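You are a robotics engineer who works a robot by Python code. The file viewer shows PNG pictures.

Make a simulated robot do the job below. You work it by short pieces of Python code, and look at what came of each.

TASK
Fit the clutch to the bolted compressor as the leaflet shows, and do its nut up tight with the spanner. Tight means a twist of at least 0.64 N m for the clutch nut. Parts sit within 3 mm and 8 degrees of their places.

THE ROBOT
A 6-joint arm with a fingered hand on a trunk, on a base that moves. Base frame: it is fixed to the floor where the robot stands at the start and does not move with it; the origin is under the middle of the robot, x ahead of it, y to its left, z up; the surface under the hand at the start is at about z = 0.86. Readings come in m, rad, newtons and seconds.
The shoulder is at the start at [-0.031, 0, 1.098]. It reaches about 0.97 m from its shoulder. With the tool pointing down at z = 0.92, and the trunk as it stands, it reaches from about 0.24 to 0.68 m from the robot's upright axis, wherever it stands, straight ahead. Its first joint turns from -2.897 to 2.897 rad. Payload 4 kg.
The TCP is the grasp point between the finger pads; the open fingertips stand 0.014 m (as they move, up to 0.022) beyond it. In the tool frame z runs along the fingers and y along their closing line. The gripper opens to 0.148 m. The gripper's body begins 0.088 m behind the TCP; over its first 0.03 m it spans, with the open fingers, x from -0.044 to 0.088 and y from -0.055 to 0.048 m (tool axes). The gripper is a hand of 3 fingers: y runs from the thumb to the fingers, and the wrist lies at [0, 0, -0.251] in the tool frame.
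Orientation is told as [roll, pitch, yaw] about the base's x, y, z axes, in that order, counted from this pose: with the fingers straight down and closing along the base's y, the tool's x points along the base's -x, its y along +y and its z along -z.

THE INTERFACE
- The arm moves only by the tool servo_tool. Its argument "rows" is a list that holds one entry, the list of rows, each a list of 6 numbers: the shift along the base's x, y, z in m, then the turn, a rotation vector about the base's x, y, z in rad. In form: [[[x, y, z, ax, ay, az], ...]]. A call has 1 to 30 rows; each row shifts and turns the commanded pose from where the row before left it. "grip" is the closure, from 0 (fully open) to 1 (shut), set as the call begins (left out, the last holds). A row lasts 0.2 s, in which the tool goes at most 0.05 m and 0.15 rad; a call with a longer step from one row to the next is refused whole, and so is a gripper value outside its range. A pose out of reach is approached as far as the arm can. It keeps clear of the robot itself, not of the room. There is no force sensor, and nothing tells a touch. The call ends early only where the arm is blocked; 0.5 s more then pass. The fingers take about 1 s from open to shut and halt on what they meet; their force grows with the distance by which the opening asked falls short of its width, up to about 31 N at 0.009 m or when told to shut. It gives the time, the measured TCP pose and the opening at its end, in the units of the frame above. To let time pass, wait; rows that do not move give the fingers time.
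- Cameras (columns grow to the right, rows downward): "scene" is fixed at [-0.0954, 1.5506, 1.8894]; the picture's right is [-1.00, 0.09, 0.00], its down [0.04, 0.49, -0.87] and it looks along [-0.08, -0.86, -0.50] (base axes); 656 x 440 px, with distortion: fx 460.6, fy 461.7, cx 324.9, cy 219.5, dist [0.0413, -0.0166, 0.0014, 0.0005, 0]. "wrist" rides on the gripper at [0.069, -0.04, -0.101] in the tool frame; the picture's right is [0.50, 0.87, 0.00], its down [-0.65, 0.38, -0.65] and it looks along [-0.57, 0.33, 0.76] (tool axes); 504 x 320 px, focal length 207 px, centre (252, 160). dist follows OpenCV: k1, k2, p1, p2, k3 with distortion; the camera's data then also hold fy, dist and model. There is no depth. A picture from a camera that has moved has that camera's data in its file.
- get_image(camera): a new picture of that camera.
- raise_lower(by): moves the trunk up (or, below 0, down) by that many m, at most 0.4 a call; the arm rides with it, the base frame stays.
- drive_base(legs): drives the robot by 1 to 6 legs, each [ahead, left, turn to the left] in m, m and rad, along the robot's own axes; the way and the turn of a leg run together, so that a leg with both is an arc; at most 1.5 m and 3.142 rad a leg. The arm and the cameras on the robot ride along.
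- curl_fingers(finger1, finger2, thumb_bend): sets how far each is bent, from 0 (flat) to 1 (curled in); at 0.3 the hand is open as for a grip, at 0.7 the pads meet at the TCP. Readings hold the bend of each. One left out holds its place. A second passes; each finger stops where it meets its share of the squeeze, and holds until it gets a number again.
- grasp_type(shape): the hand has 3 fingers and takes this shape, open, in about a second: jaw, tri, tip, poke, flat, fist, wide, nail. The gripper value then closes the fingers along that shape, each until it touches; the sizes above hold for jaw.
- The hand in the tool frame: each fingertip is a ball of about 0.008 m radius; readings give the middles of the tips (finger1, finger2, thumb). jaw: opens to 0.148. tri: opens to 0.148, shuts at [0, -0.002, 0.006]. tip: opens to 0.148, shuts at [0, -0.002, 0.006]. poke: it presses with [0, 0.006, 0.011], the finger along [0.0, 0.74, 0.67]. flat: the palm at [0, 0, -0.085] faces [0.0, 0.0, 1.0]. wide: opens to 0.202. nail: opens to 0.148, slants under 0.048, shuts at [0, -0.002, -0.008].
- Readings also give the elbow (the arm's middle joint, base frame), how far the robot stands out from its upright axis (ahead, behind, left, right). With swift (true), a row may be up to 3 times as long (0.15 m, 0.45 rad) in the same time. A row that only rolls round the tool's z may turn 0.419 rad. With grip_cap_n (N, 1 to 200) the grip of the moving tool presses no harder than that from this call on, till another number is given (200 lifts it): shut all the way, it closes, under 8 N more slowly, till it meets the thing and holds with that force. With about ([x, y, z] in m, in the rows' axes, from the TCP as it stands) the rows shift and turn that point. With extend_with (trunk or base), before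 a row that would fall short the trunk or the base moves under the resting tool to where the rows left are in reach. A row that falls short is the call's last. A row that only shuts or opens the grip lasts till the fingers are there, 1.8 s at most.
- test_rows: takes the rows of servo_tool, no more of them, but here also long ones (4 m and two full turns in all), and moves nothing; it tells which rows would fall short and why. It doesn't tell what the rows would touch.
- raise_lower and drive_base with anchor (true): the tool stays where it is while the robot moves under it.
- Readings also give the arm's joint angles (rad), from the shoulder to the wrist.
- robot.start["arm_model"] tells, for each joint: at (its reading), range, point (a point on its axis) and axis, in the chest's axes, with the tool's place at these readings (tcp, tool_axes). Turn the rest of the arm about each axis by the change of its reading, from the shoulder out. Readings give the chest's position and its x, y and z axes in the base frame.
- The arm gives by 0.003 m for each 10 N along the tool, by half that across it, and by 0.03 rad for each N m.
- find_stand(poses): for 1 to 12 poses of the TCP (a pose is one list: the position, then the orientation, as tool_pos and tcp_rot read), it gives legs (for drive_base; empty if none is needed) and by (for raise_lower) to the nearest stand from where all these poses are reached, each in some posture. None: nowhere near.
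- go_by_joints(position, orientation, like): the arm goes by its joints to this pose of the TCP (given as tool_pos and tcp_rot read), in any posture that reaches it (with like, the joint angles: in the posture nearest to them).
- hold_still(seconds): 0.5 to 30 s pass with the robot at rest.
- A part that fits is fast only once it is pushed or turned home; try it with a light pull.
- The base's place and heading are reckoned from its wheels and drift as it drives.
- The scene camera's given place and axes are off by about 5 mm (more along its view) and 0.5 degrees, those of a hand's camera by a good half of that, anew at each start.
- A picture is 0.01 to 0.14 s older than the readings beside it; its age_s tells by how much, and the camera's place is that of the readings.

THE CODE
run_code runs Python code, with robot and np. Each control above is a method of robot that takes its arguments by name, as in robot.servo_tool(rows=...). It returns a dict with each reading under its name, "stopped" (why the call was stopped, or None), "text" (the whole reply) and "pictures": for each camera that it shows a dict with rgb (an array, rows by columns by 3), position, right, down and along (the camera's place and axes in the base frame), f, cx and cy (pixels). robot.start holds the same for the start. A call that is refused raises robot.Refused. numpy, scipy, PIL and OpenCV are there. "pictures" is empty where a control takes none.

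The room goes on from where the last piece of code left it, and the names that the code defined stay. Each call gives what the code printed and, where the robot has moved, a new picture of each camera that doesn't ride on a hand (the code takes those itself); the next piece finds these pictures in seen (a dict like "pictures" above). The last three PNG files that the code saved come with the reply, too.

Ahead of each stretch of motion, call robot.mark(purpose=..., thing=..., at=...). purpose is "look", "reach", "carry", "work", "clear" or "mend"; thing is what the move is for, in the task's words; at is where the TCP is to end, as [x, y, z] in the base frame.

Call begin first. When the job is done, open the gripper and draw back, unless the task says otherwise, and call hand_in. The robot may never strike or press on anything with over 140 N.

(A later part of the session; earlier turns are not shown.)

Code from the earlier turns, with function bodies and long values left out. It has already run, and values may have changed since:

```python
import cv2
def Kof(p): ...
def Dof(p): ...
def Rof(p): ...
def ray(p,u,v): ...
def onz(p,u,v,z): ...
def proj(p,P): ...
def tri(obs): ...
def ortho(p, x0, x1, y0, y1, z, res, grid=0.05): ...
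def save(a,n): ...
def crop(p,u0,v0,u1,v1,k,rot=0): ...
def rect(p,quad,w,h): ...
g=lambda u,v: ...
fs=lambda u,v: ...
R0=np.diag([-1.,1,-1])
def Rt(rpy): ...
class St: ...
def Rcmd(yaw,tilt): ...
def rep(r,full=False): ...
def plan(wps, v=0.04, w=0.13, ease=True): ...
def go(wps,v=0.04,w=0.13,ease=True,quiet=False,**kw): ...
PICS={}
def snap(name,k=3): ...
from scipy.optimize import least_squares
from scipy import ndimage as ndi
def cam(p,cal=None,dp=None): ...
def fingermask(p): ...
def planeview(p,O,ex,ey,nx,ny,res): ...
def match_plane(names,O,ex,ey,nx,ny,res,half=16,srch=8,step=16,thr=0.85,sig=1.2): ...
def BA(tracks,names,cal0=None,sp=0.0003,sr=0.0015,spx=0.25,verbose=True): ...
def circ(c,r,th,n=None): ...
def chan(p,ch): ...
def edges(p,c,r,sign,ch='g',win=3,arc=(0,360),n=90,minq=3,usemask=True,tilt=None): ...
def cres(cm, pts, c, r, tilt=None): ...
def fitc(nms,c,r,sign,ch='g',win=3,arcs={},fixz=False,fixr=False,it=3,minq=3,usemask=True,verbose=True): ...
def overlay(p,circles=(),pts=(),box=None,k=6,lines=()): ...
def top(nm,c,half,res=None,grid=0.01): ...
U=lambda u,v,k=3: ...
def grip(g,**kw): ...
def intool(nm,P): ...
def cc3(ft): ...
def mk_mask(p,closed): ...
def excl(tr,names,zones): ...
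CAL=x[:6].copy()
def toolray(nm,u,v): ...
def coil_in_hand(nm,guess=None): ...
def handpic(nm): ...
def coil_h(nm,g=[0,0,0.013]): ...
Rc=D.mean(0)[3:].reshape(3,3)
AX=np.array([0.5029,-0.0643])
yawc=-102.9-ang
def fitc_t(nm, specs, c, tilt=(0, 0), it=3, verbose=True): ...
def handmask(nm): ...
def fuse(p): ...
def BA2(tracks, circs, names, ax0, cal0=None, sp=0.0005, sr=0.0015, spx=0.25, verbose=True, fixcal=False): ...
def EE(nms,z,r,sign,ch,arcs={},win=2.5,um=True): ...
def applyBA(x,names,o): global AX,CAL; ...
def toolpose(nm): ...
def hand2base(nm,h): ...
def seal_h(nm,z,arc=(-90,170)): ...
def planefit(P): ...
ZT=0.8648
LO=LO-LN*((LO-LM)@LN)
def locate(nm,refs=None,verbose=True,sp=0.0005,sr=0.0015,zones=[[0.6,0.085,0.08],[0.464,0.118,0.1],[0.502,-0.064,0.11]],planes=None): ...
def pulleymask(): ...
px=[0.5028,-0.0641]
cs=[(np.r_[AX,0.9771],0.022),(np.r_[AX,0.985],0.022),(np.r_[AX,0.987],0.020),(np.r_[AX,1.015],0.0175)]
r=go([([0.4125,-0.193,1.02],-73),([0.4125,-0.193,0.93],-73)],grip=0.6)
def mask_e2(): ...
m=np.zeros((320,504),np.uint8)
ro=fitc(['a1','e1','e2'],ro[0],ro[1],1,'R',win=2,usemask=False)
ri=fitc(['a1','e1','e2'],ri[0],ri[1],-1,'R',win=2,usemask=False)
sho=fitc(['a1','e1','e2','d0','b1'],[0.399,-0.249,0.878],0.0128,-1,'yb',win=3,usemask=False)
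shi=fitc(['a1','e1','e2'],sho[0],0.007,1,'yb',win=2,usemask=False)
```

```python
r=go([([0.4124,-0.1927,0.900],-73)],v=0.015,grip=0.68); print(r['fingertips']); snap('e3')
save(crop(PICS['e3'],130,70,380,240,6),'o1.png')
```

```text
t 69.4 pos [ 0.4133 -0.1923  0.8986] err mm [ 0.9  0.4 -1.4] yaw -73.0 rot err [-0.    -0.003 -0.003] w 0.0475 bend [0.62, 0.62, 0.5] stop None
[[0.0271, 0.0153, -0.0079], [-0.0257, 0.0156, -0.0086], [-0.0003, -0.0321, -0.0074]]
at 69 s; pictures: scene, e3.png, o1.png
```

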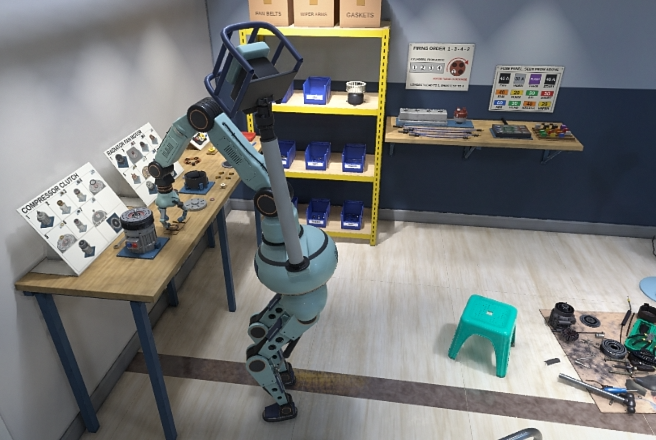

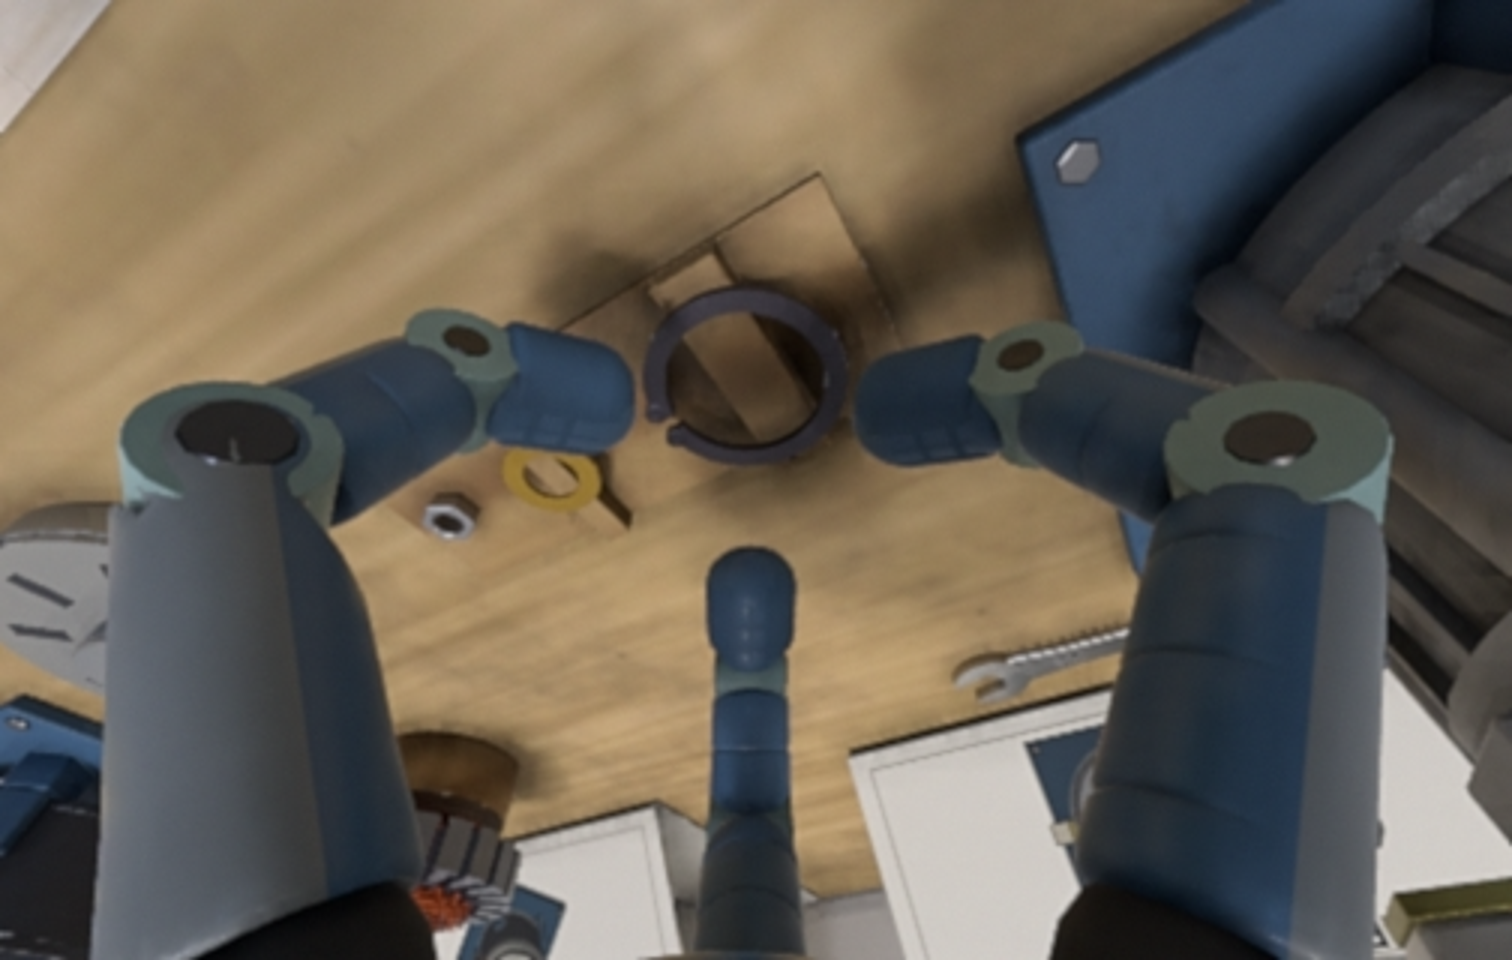

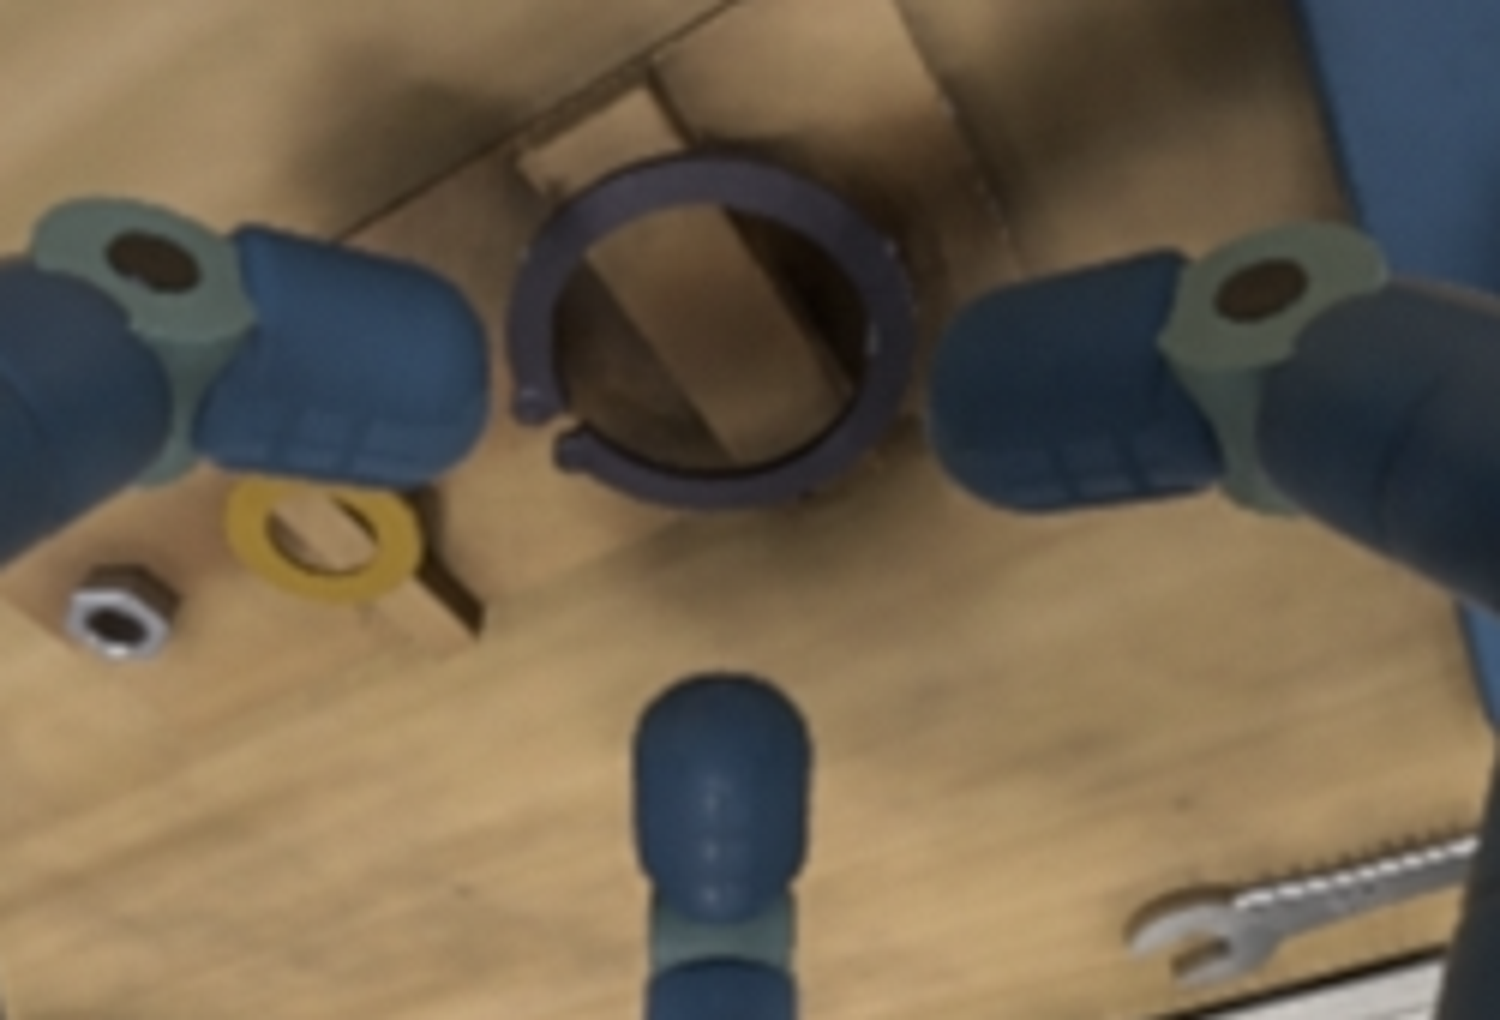

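```python
def tips_h(nm): return [R0@np.array(f) for f in PICS[nm]['rd']['fingertips']]
def sphere_outline(cm,c,r,n=60):
    o=cm['position'];d=np.array(c)-o;L=np.linalg.norm(d);d/=L;a=np.cross(d,cm['down']);a/=np.linalg.norm(a);b=np.cross(d,a)
    th=np.linspace(0,2*np.pi,n,endpoint=False);rr=r*np.sqrt(1-(r/L)**2)
    return o+d*(L-r*r/L)+rr*(np.cos(th)[:,None]*a+np.sin(th)[:,None]*b)
ims=[]
for nm in ['a3','e1','e3']:
    n=handpic(nm);cm=cam(PICS[n]);row=[]
    for t in tips_h(nm):
        uv=proj(cm,t)[0]; box=(uv[0]-30,uv[1]-30,uv[0]+30,uv[1]+30); box=[int(box[0]),int(box[1]),int(box[0])+60,int(box[1])+60]
        L=sphere_outline(cm,t,0.008); row.append(overlay(PICS[n],pts=[t],lines=[np.r_[L,L[:1]]],box=box,k=7))
    ims.append(np.hstack(row))
save(np.vstack(ims),'o1.png')
```

```text
at 69 s; pictures: o1.png
```

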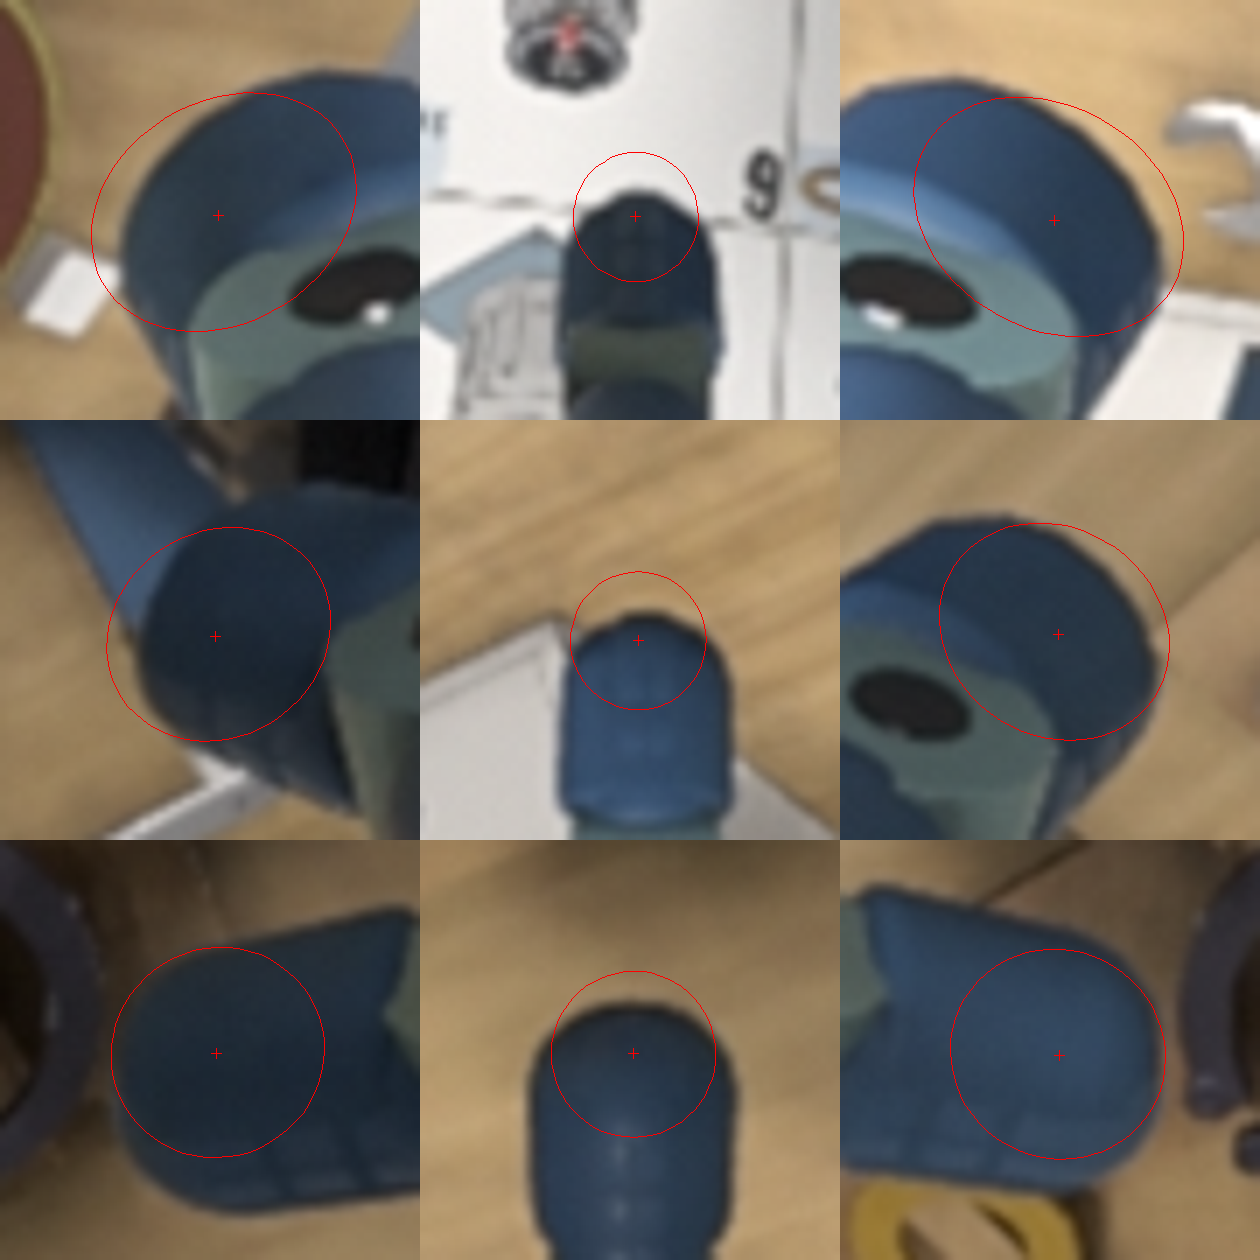

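```python
def capc(nm,u,v):
    g=PICS[nm]['rgb'].astype(float); u=u/3-.5;v=v/3-.5
    x0,y0=int(u)-14,int(v)-10; sub=g[y0:y0+21,x0:x0+29,1]; sub=cv2.resize(sub,None,fx=4,fy=4,interpolation=cv2.INTER_CUBIC)
    c=(int((v-y0+.5)*4),int((u-x0+.5)*4)); lo=np.median(sub[c[0]-6:c[0]+7,c[1]-8:c[1]+9]); 
    Y,X_=np.indices(sub.shape); hi=np.median(sub[(np.hypot((X_-c[1])/1.5,Y-c[0])>26)&(np.hypot((X_-c[1])/1.5,Y-c[0])<32)])
    lab,n=ndi.label(sub<(lo+hi)/2); m=lab==lab[c]
    hull=cv2.convexHull(np.argwhere(m)[:,::-1].astype(np.int32)); Mo=cv2.moments(hull)
    q=np.array([Mo['m10']/Mo['m00'],Mo['m01']/Mo['m00']]); q=(q+.5)/4-.5+[x0,y0]
    return q if np.hypot(*(q-[u,v]))<1.2 else np.array([u,v])
F1={'a3':(1227,260),'a4':(1180,280),'e1':(1139,292),'e2':(1049,332),'e3':(1021,354),'a6':(1103,302),'b2':(835,405),'d0':(1226,260),'c1':(1183,281),'d2':(1161,286),'c4':(1099,303)}
TH={'a3':(262,257),'a4':(342,294),'e1':(396,317),'e2':(471,351),'e3':(467,341),'a6':(435,334),'b2':(681,432),'d0':(260,257),'c1':(345,295),'d2':(361,300),'c4':(434,333)}
OB=[]
for fi,Dd,rad,lat in ((0,F1,np.array([-0.866,0.5,0]),np.array([-0.5,-0.866,0])),(2,TH,np.array([0,-1.,0]),np.array([-1.,0,0]))):
    for nm,uv in Dd.items():
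        cm=cam(PICS[handpic(nm)]); OB.append((fi,nm,cm['position'],ray(cm,*capc(nm,*uv)),tips_h(nm)[fi],rad,lat))
def fun(x,ret=False):
    out=[]
    for fi,nm,o,d,t,rad,lat in OB:
        o=o-[0,0,x[0]]; w=x[1] if fi==0 else x[2]; Q=o+d*(w-o@lat)/(d@lat); v=np.array([(t-Q)@rad,(t-Q)[2]])
        out.append((np.hypot(*v),np.degrees(np.arctan2(-v[0],-v[1]))) if ret else np.hypot(*v)-x[3 if fi==0 else 4])
    return np.array(out)
for w in (0.008,0.009,0.010,0.011):
    s=least_squares(lambda y:fun([y[0],w,w,y[1],y[2]])*1000,[0,0.025,0.025],x_scale=0.001); print(w,s.x*1000,np.std(s.fun))
s=least_squares(lambda y:fun(y)*1000,[0,0.009,0.009,0.025,0.025],x_scale=0.001); print(s.x*1000,np.std(s.fun),np.sqrt(np.diag(np.linalg.inv(s.jac.T@s.jac)))*np.std(s.fun)*1000)
for ob,v in zip(OB,fun(s.x,True)): print(ob[0],ob[1],v)
```

```text
0.008 [ 5.7656 21.4369 21.2633] 0.45620200955379614
0.009 [ 7.3095 21.2272 21.0878] 0.4434462102051962
0.01 [ 8.8415 21.0357 20.9324] 0.472669654567386
0.011 [10.3596 20.864  20.7988] 0.5394685372493662
[ 6.8433  9.1594  8.3423 21.7839 20.7014] 0.4219899575196172 [1.1149 0.6917 0.7285 0.5679 0.5211]
0 a3 [  0.0213 -12.2868]
0 a4 [ 0.022  12.7092]
0 e1 [ 0.0213 24.4522]
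0 e2 [ 0.0226 50.7456]
0 e3 [ 0.0212 66.2825]
0 a6 [ 0.0217 30.3437]
0 b2 [ 0.0223 49.3133]
0 d0 [  0.0215 -11.511 ]
0 c1 [ 0.0226 11.7048]
0 d2 [ 0.0216 19.2333]
0 c4 [ 0.0215 33.4561]
2 a3 [  0.0205 -12.0872]
2 a4 [0.0211 4.1113]
2 e1 [0.0204 2.6476]
2 e2 [ 0.0212 10.7706]
2 e3 [ 0.0207 74.5487]
2 a6 [0.0202 9.5898]
2 b2 [ 0.0207 32.3891]
2 d0 [  0.0209 -13.3558]
2 c1 [0.0211 3.031 ]
2 d2 [0.0202 1.0567]
2 c4 [0.021  9.0615]
at 69 s; pictures: none, as the robot has not moved
```

```python
CAL0=CAL.copy(); ZT0=ZT; LO0=LO.copy()
def setdelta(d):
    global CAL,ZT,LO,DZ
    DZ=d; CAL=CAL0.copy(); CAL[:3]+=Rc@np.array([0,0,d]); ZT=ZT0-d; LO=LO0-[0,0,d]
setdelta(0.0058)
ims=[]
for nm in ['a3','e1','e3']:
    n=handpic(nm);cm=cam(PICS[n]);row=[]
    for t in tips_h(nm):
        uv=proj(cm,t)[0]; box=[int(uv[0]-30),int(uv[1]-30),int(uv[0]-30)+60,int(uv[1]-30)+60]
        L=sphere_outline(cm,t,0.008); row.append(overlay(PICS[n],pts=[t],lines=[np.r_[L,L[:1]]],box=box,k=7))
    ims.append(np.hstack(row))
save(np.vstack(ims),'o1.png'); print(CAL,ZT)
```

```text
[ 0.0009 -0.0034  0.0045 -0.0069  0.005  -0.0028] 0.859
at 69 s; pictures: o1.png
```

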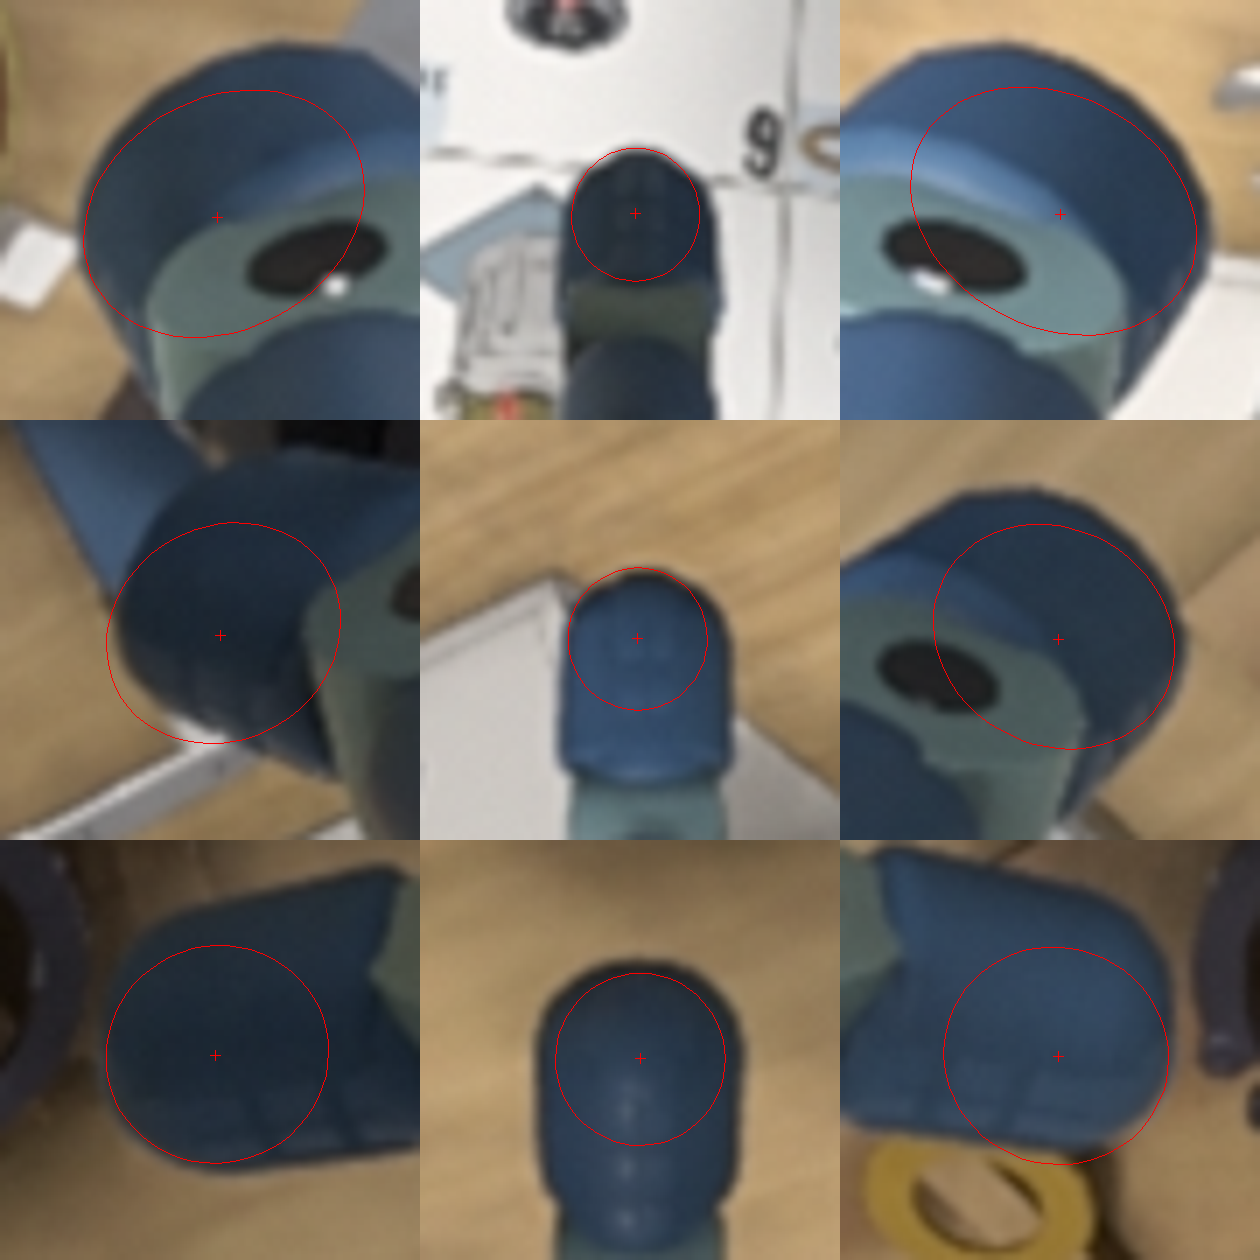

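```python
for n in ('e3',):
    PICS[n]['mask']=mask_e2(); 
RING=np.array([0.4126,-0.1924,0.879-DZ])
r=go([([0.4121,-0.1928,0.882],-73)],v=0.008,ease=False,grip=0.655); print(r['fingertips']); snap('e4')
n=handpic('e4'); g=[0,0,RING[2]-r['tool_pos'][2]]
a=fitc([n],g,0.0180,-1,'yb',win=4,fixr=True,usemask=False); a=fitc([n],g,0.0180,-1,'yb',win=4,fixz=True,usemask=False)
save(crop(PICS['e4'],130,70,380,240,6),'o1.png')
```

```text
t 70.4 pos [ 0.4115 -0.1919  0.8804] err mm [-0.6  0.9 -1.6] yaw -73.0 rot err [-0.001 -0.001 -0.003] w 0.0501 bend [0.59, 0.6, 0.44] stop None
[[0.0288, 0.0155, -0.0066], [-0.028, 0.0159, -0.0063], [-0.0003, -0.0338, -0.0065]]
c [ 0.0011  0.0001 -0.0079] r 0.0180 {'He4': (85, 0.21)}
c [ 0.0007 -0.0002 -0.0072] r 0.0179 {'He4': (85, 0.21)}
at 70 s; pictures: scene, e4.png, o1.png
```

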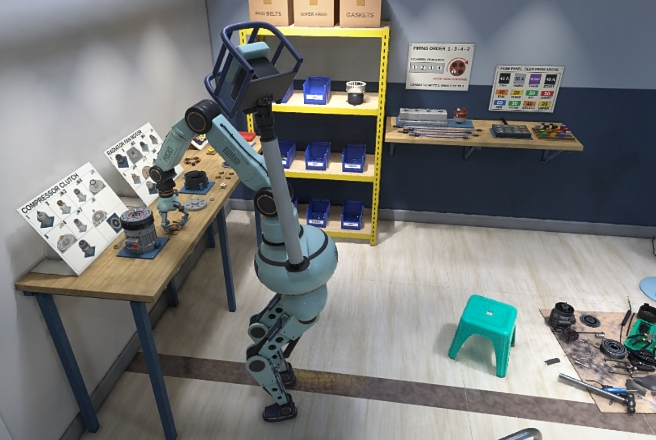

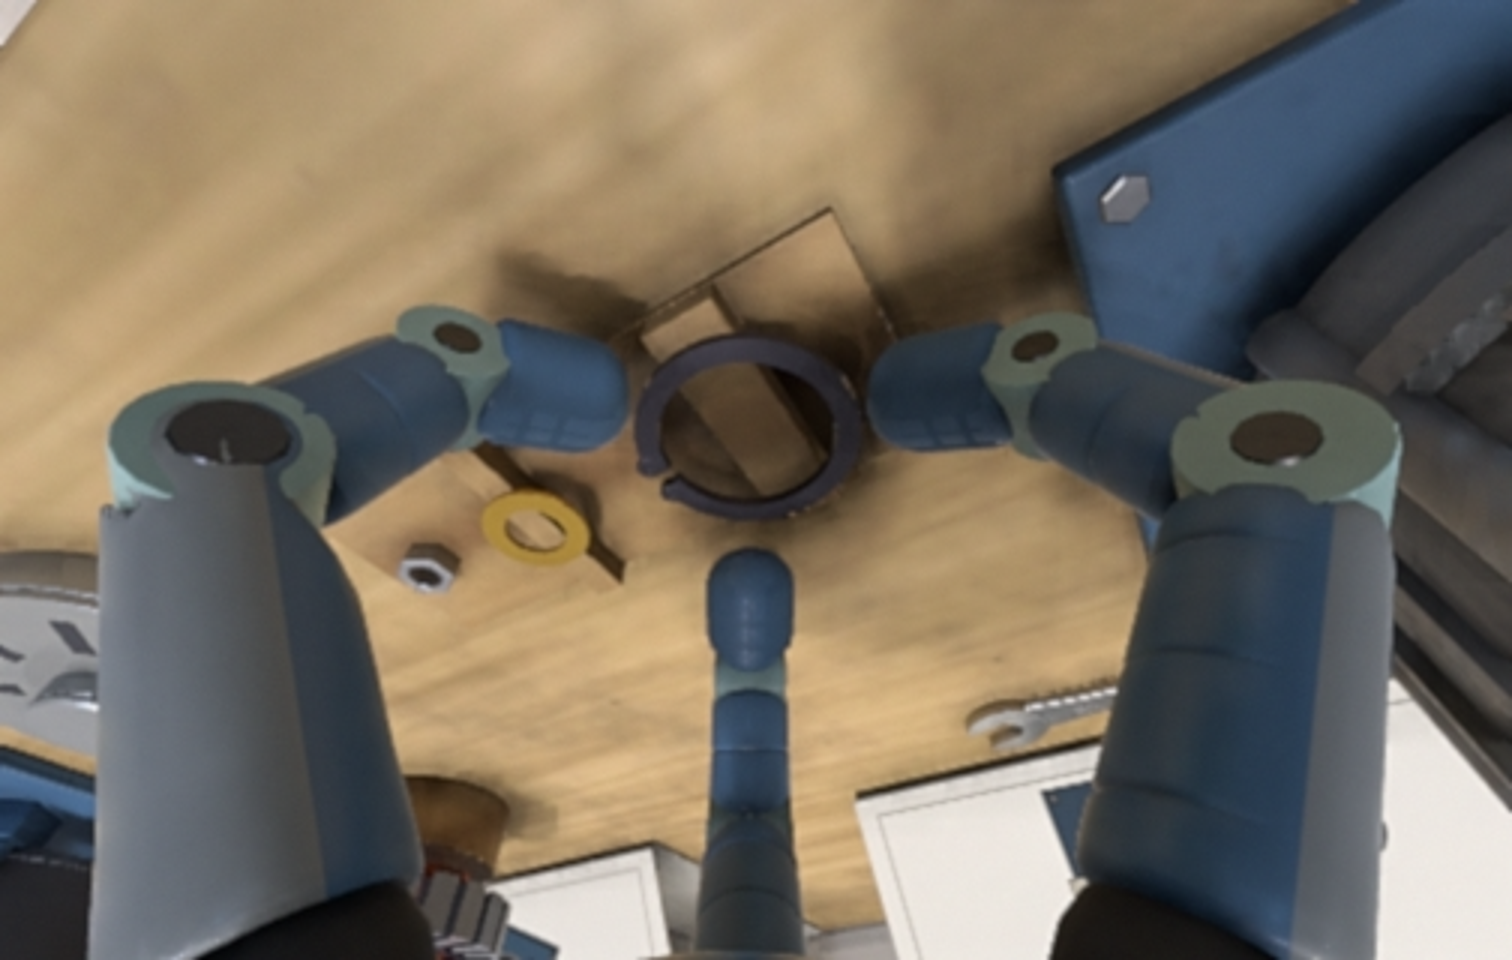

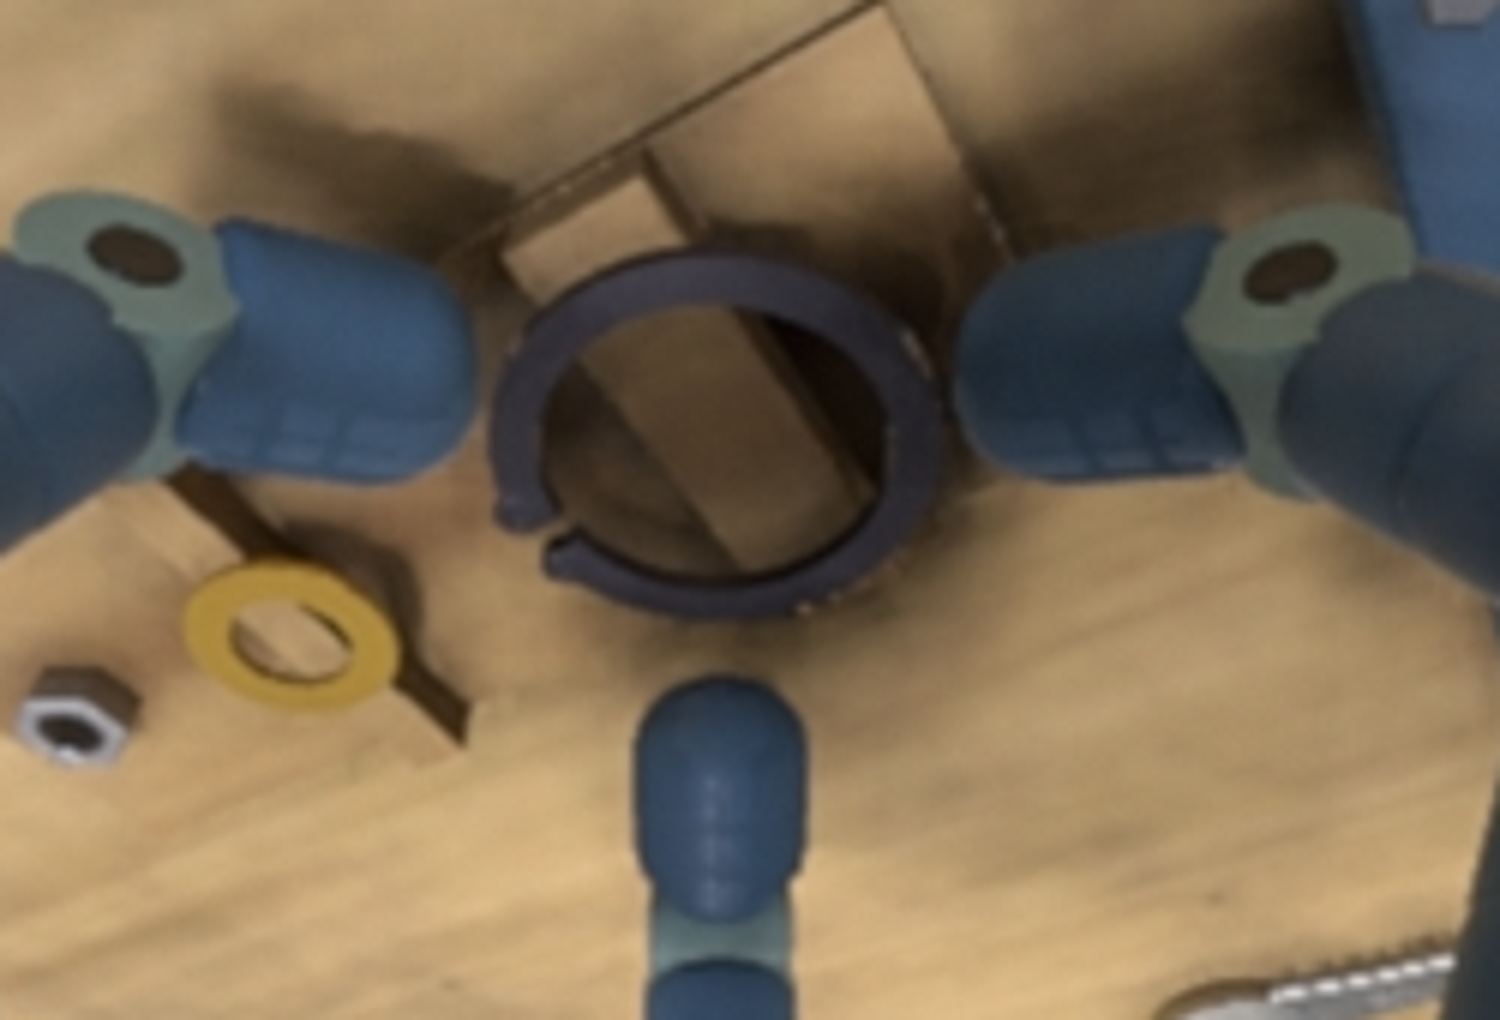

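```python
def ring_h(nm,g,tilt=(0,0)):
    return fitc_t(handpic(nm),[(0,0.0180,-1,'yb'),(0,0.0236,1,'yb')],g,tilt)
r=go([([0.4122,-0.1932,0.8725],-73)],v=0.005,ease=False); print(r['fingertips']); snap('e5',0); ring_h('e5',[0,0,0.002])
r=grip(1.0,grip_cap_n=5); snap('e6'); c,t=ring_h('e6',[0,0,0.002])
```

```text
t 71.1 pos [ 0.4135 -0.192   0.8722] err mm [ 1.3  1.2 -0.3] yaw -73.0 rot err [-0.001 -0.001 -0.003] w 0.0501 bend [0.59, 0.6, 0.44] stop None
[[0.0288, 0.0155, -0.0066], [-0.028, 0.0159, -0.0063], [-0.0003, -0.0338, -0.0065]]
He5 c mm [ 0.04 -0.05  1.26] tilt deg [ 1.29 -0.05] n [86, 83] res 0.37
t 72.4 pos [ 0.4136 -0.1919  0.8724] err mm [ 1.4  1.3 -0.1] yaw -73.0 rot err [-0.    -0.003 -0.003] w 0.044 bend [0.64, 0.64, 0.51] stop None
[[0.0245, 0.0128, -0.0088], [-0.0241, 0.0132, -0.0092], [-0.0006, -0.0299, -0.0076]]
He6 c mm [ 0.04 -1.27  1.19] tilt deg [ 1.75 -0.  ] n [81, 56] res 0.28
at 72 s; pictures: scene, e6.png
```

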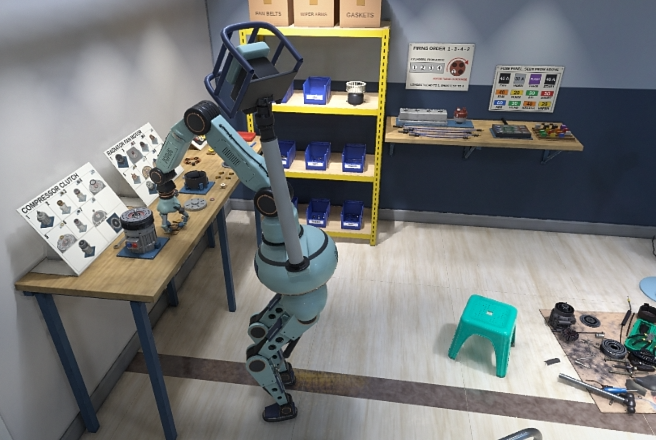

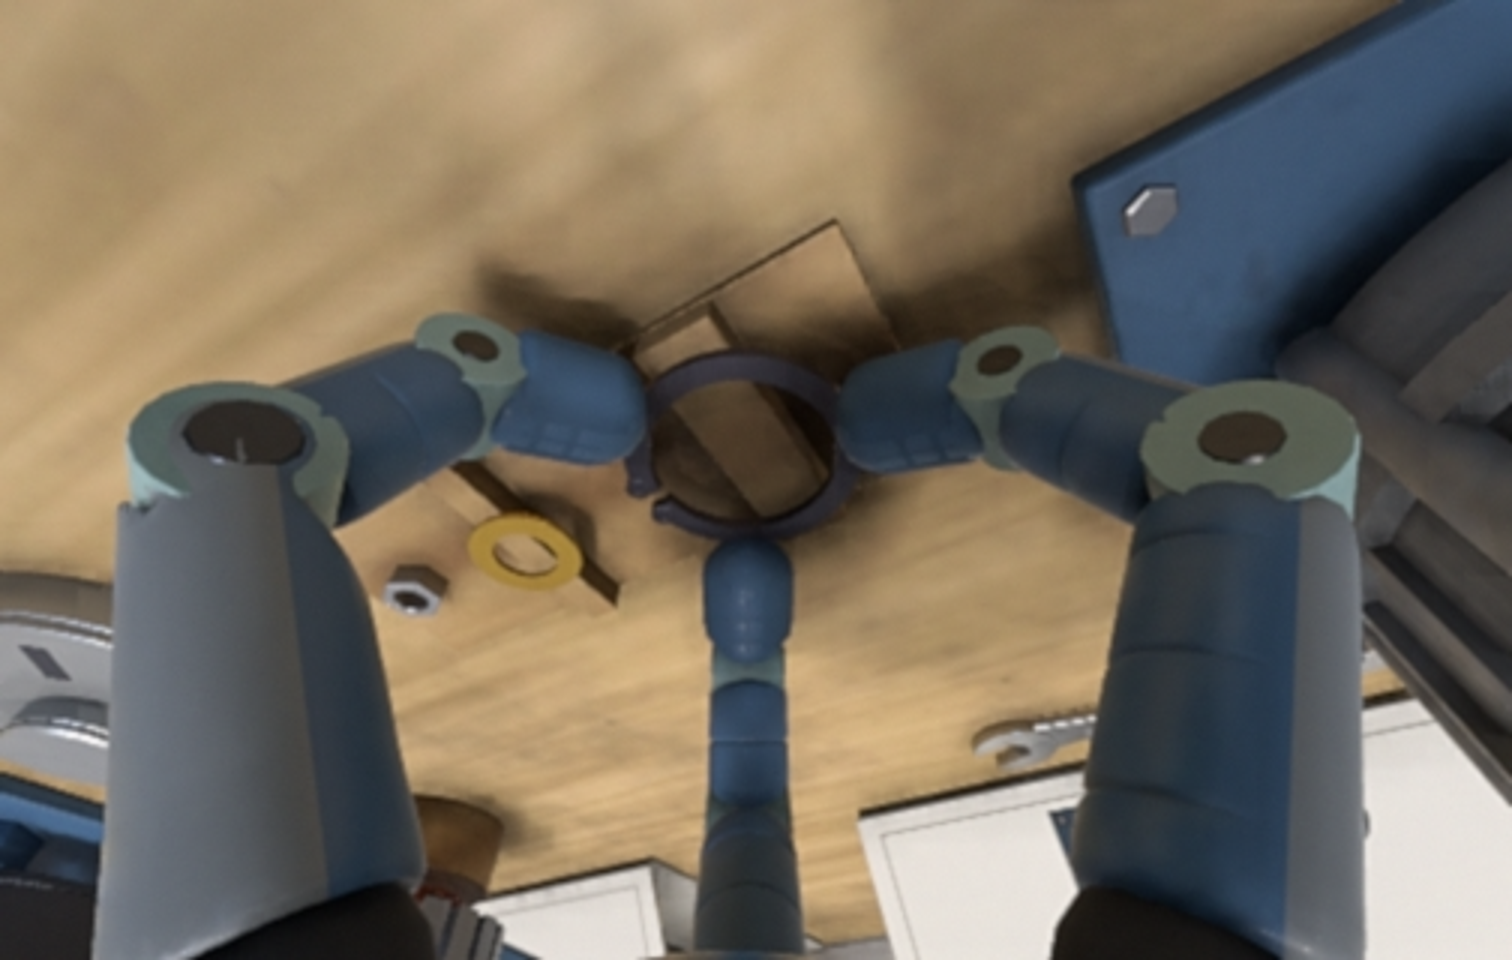

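```python
robot.mark(purpose='carry',thing='snap ring',at=[0.5022,-0.0644,1.012])
r=go([([0.4122,-0.1932,0.8815],-73)],v=0.003,ease=False); print(r['fingertips']); snap('e7'); c,t=ring_h('e7',c)
```

```text
t 73.4 pos [ 0.4124 -0.1917  0.881 ] err mm [ 0.2  1.5 -0.5] yaw -73.0 rot err [-0.    -0.003 -0.003] w 0.0439 bend [0.65, 0.65, 0.51] stop None
[[0.0227, 0.0133, -0.0094], [-0.0229, 0.0129, -0.0089], [-0.0006, -0.0299, -0.0076]]
He7 c mm [-1.01 -1.96  2.36] tilt deg [-1.33  2.73] n [89, 54] res 0.39
at 73 s; pictures: scene, e7.png
```

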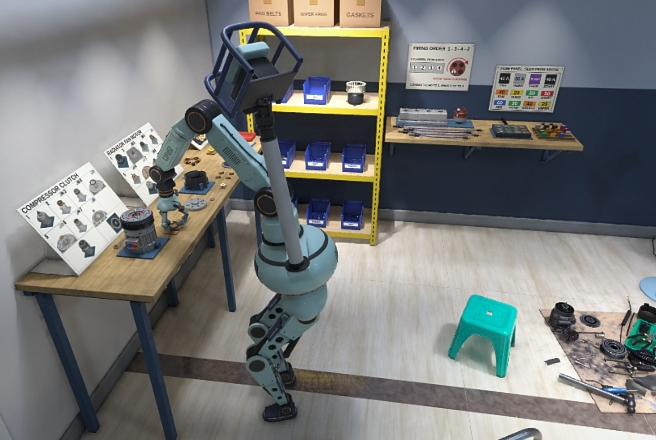

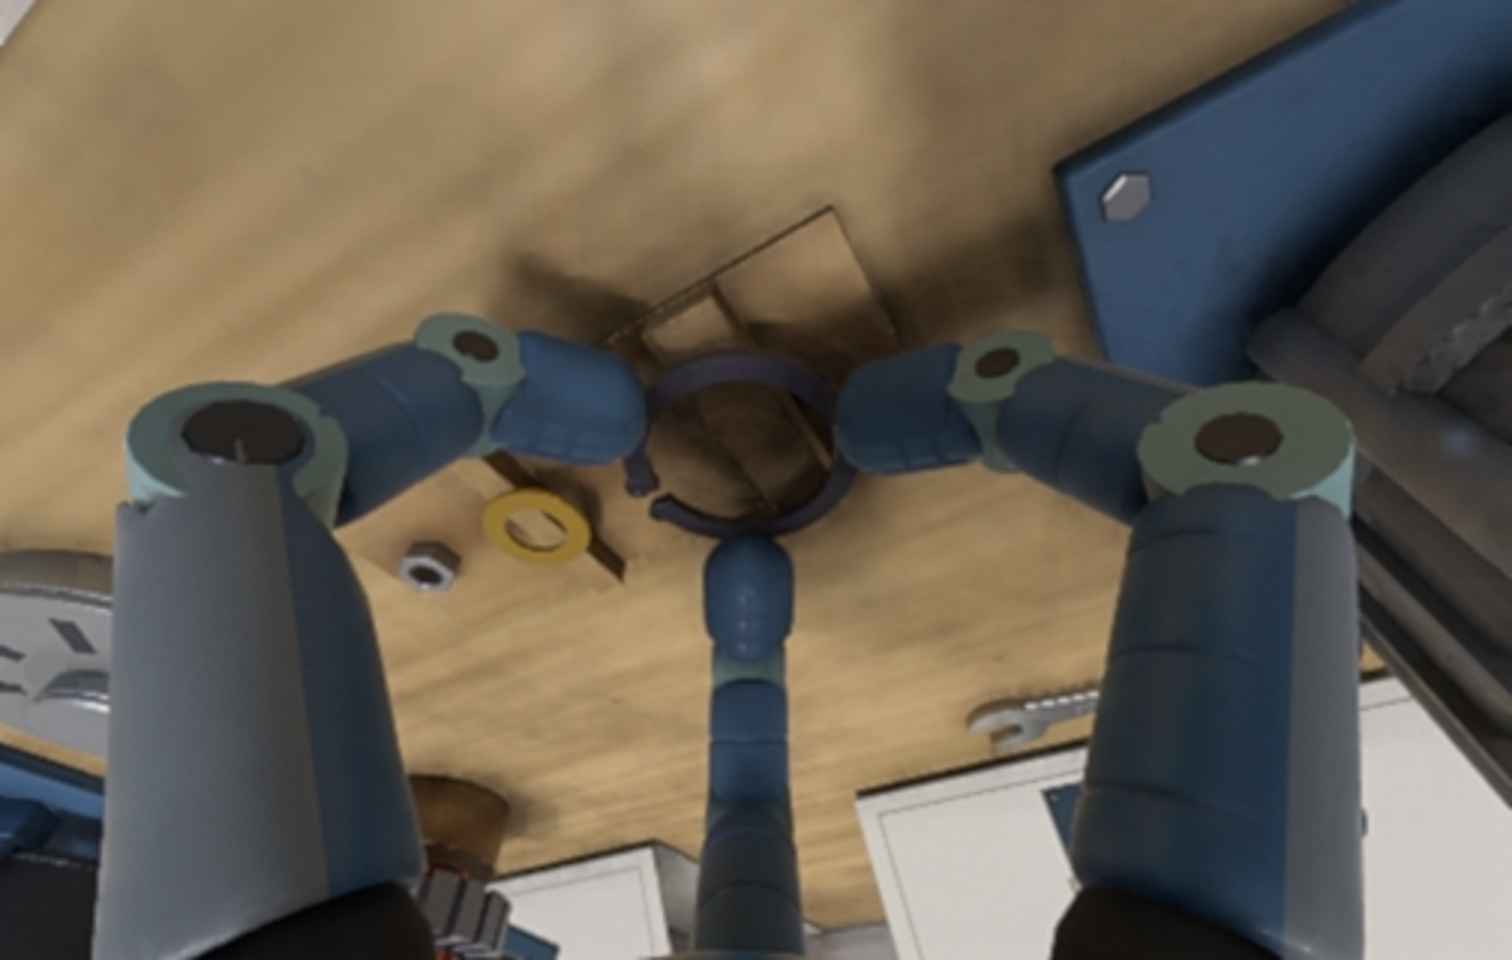

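```python
ZN=1.0169-DZ; ZTIP=1.0475-DZ
r=go([([0.4122,-0.1932,0.90],-73),([0.4122,-0.1932,0.97],-73)],v=0.014); snap('e8',0); c,t=ring_h('e8',c)
if r['width']>0.04:
    r=go([([0.416,-0.188,1.03],-73),([0.44,-0.153,1.058],-73),([0.5025,-0.0655,1.058],-73),([0.503,-0.0648,1.025],-73)],v=0.02); snap('e9'); print(r['fingertips'])
    save(crop(PICS['e9'],170,90,330,220,9),'o1.png')
```

```text
t 75.5 pos [ 0.4129 -0.1932  0.9696] err mm [ 0.7  0.  -0.4] yaw -73.0 rot err [-0.001 -0.001 -0.003] w 0.0002 bend [0.74, 0.74, 0.64] stop None
He8 c mm [ 0.03 -0.5  -0.98] tilt deg [ 3.45 -5.28] n [1, 14] res 0.1
at 75 s; pictures: scene
```

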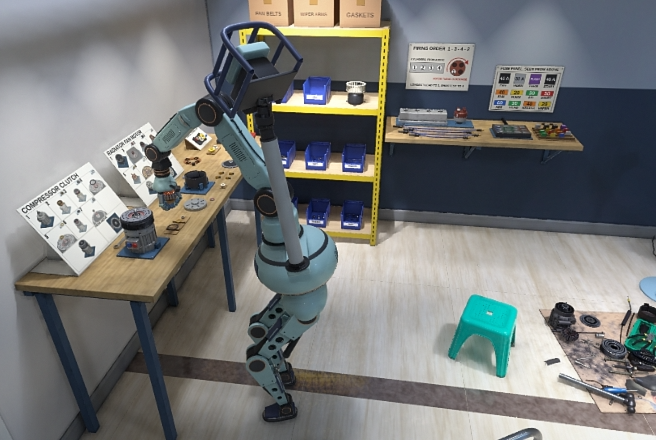

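```python
snap('e8b'); save(crop(PICS['e8b'],170,30,330,160,9),'o1.png')
```

```text
at 75 s; pictures: e8b.png, o1.png
```

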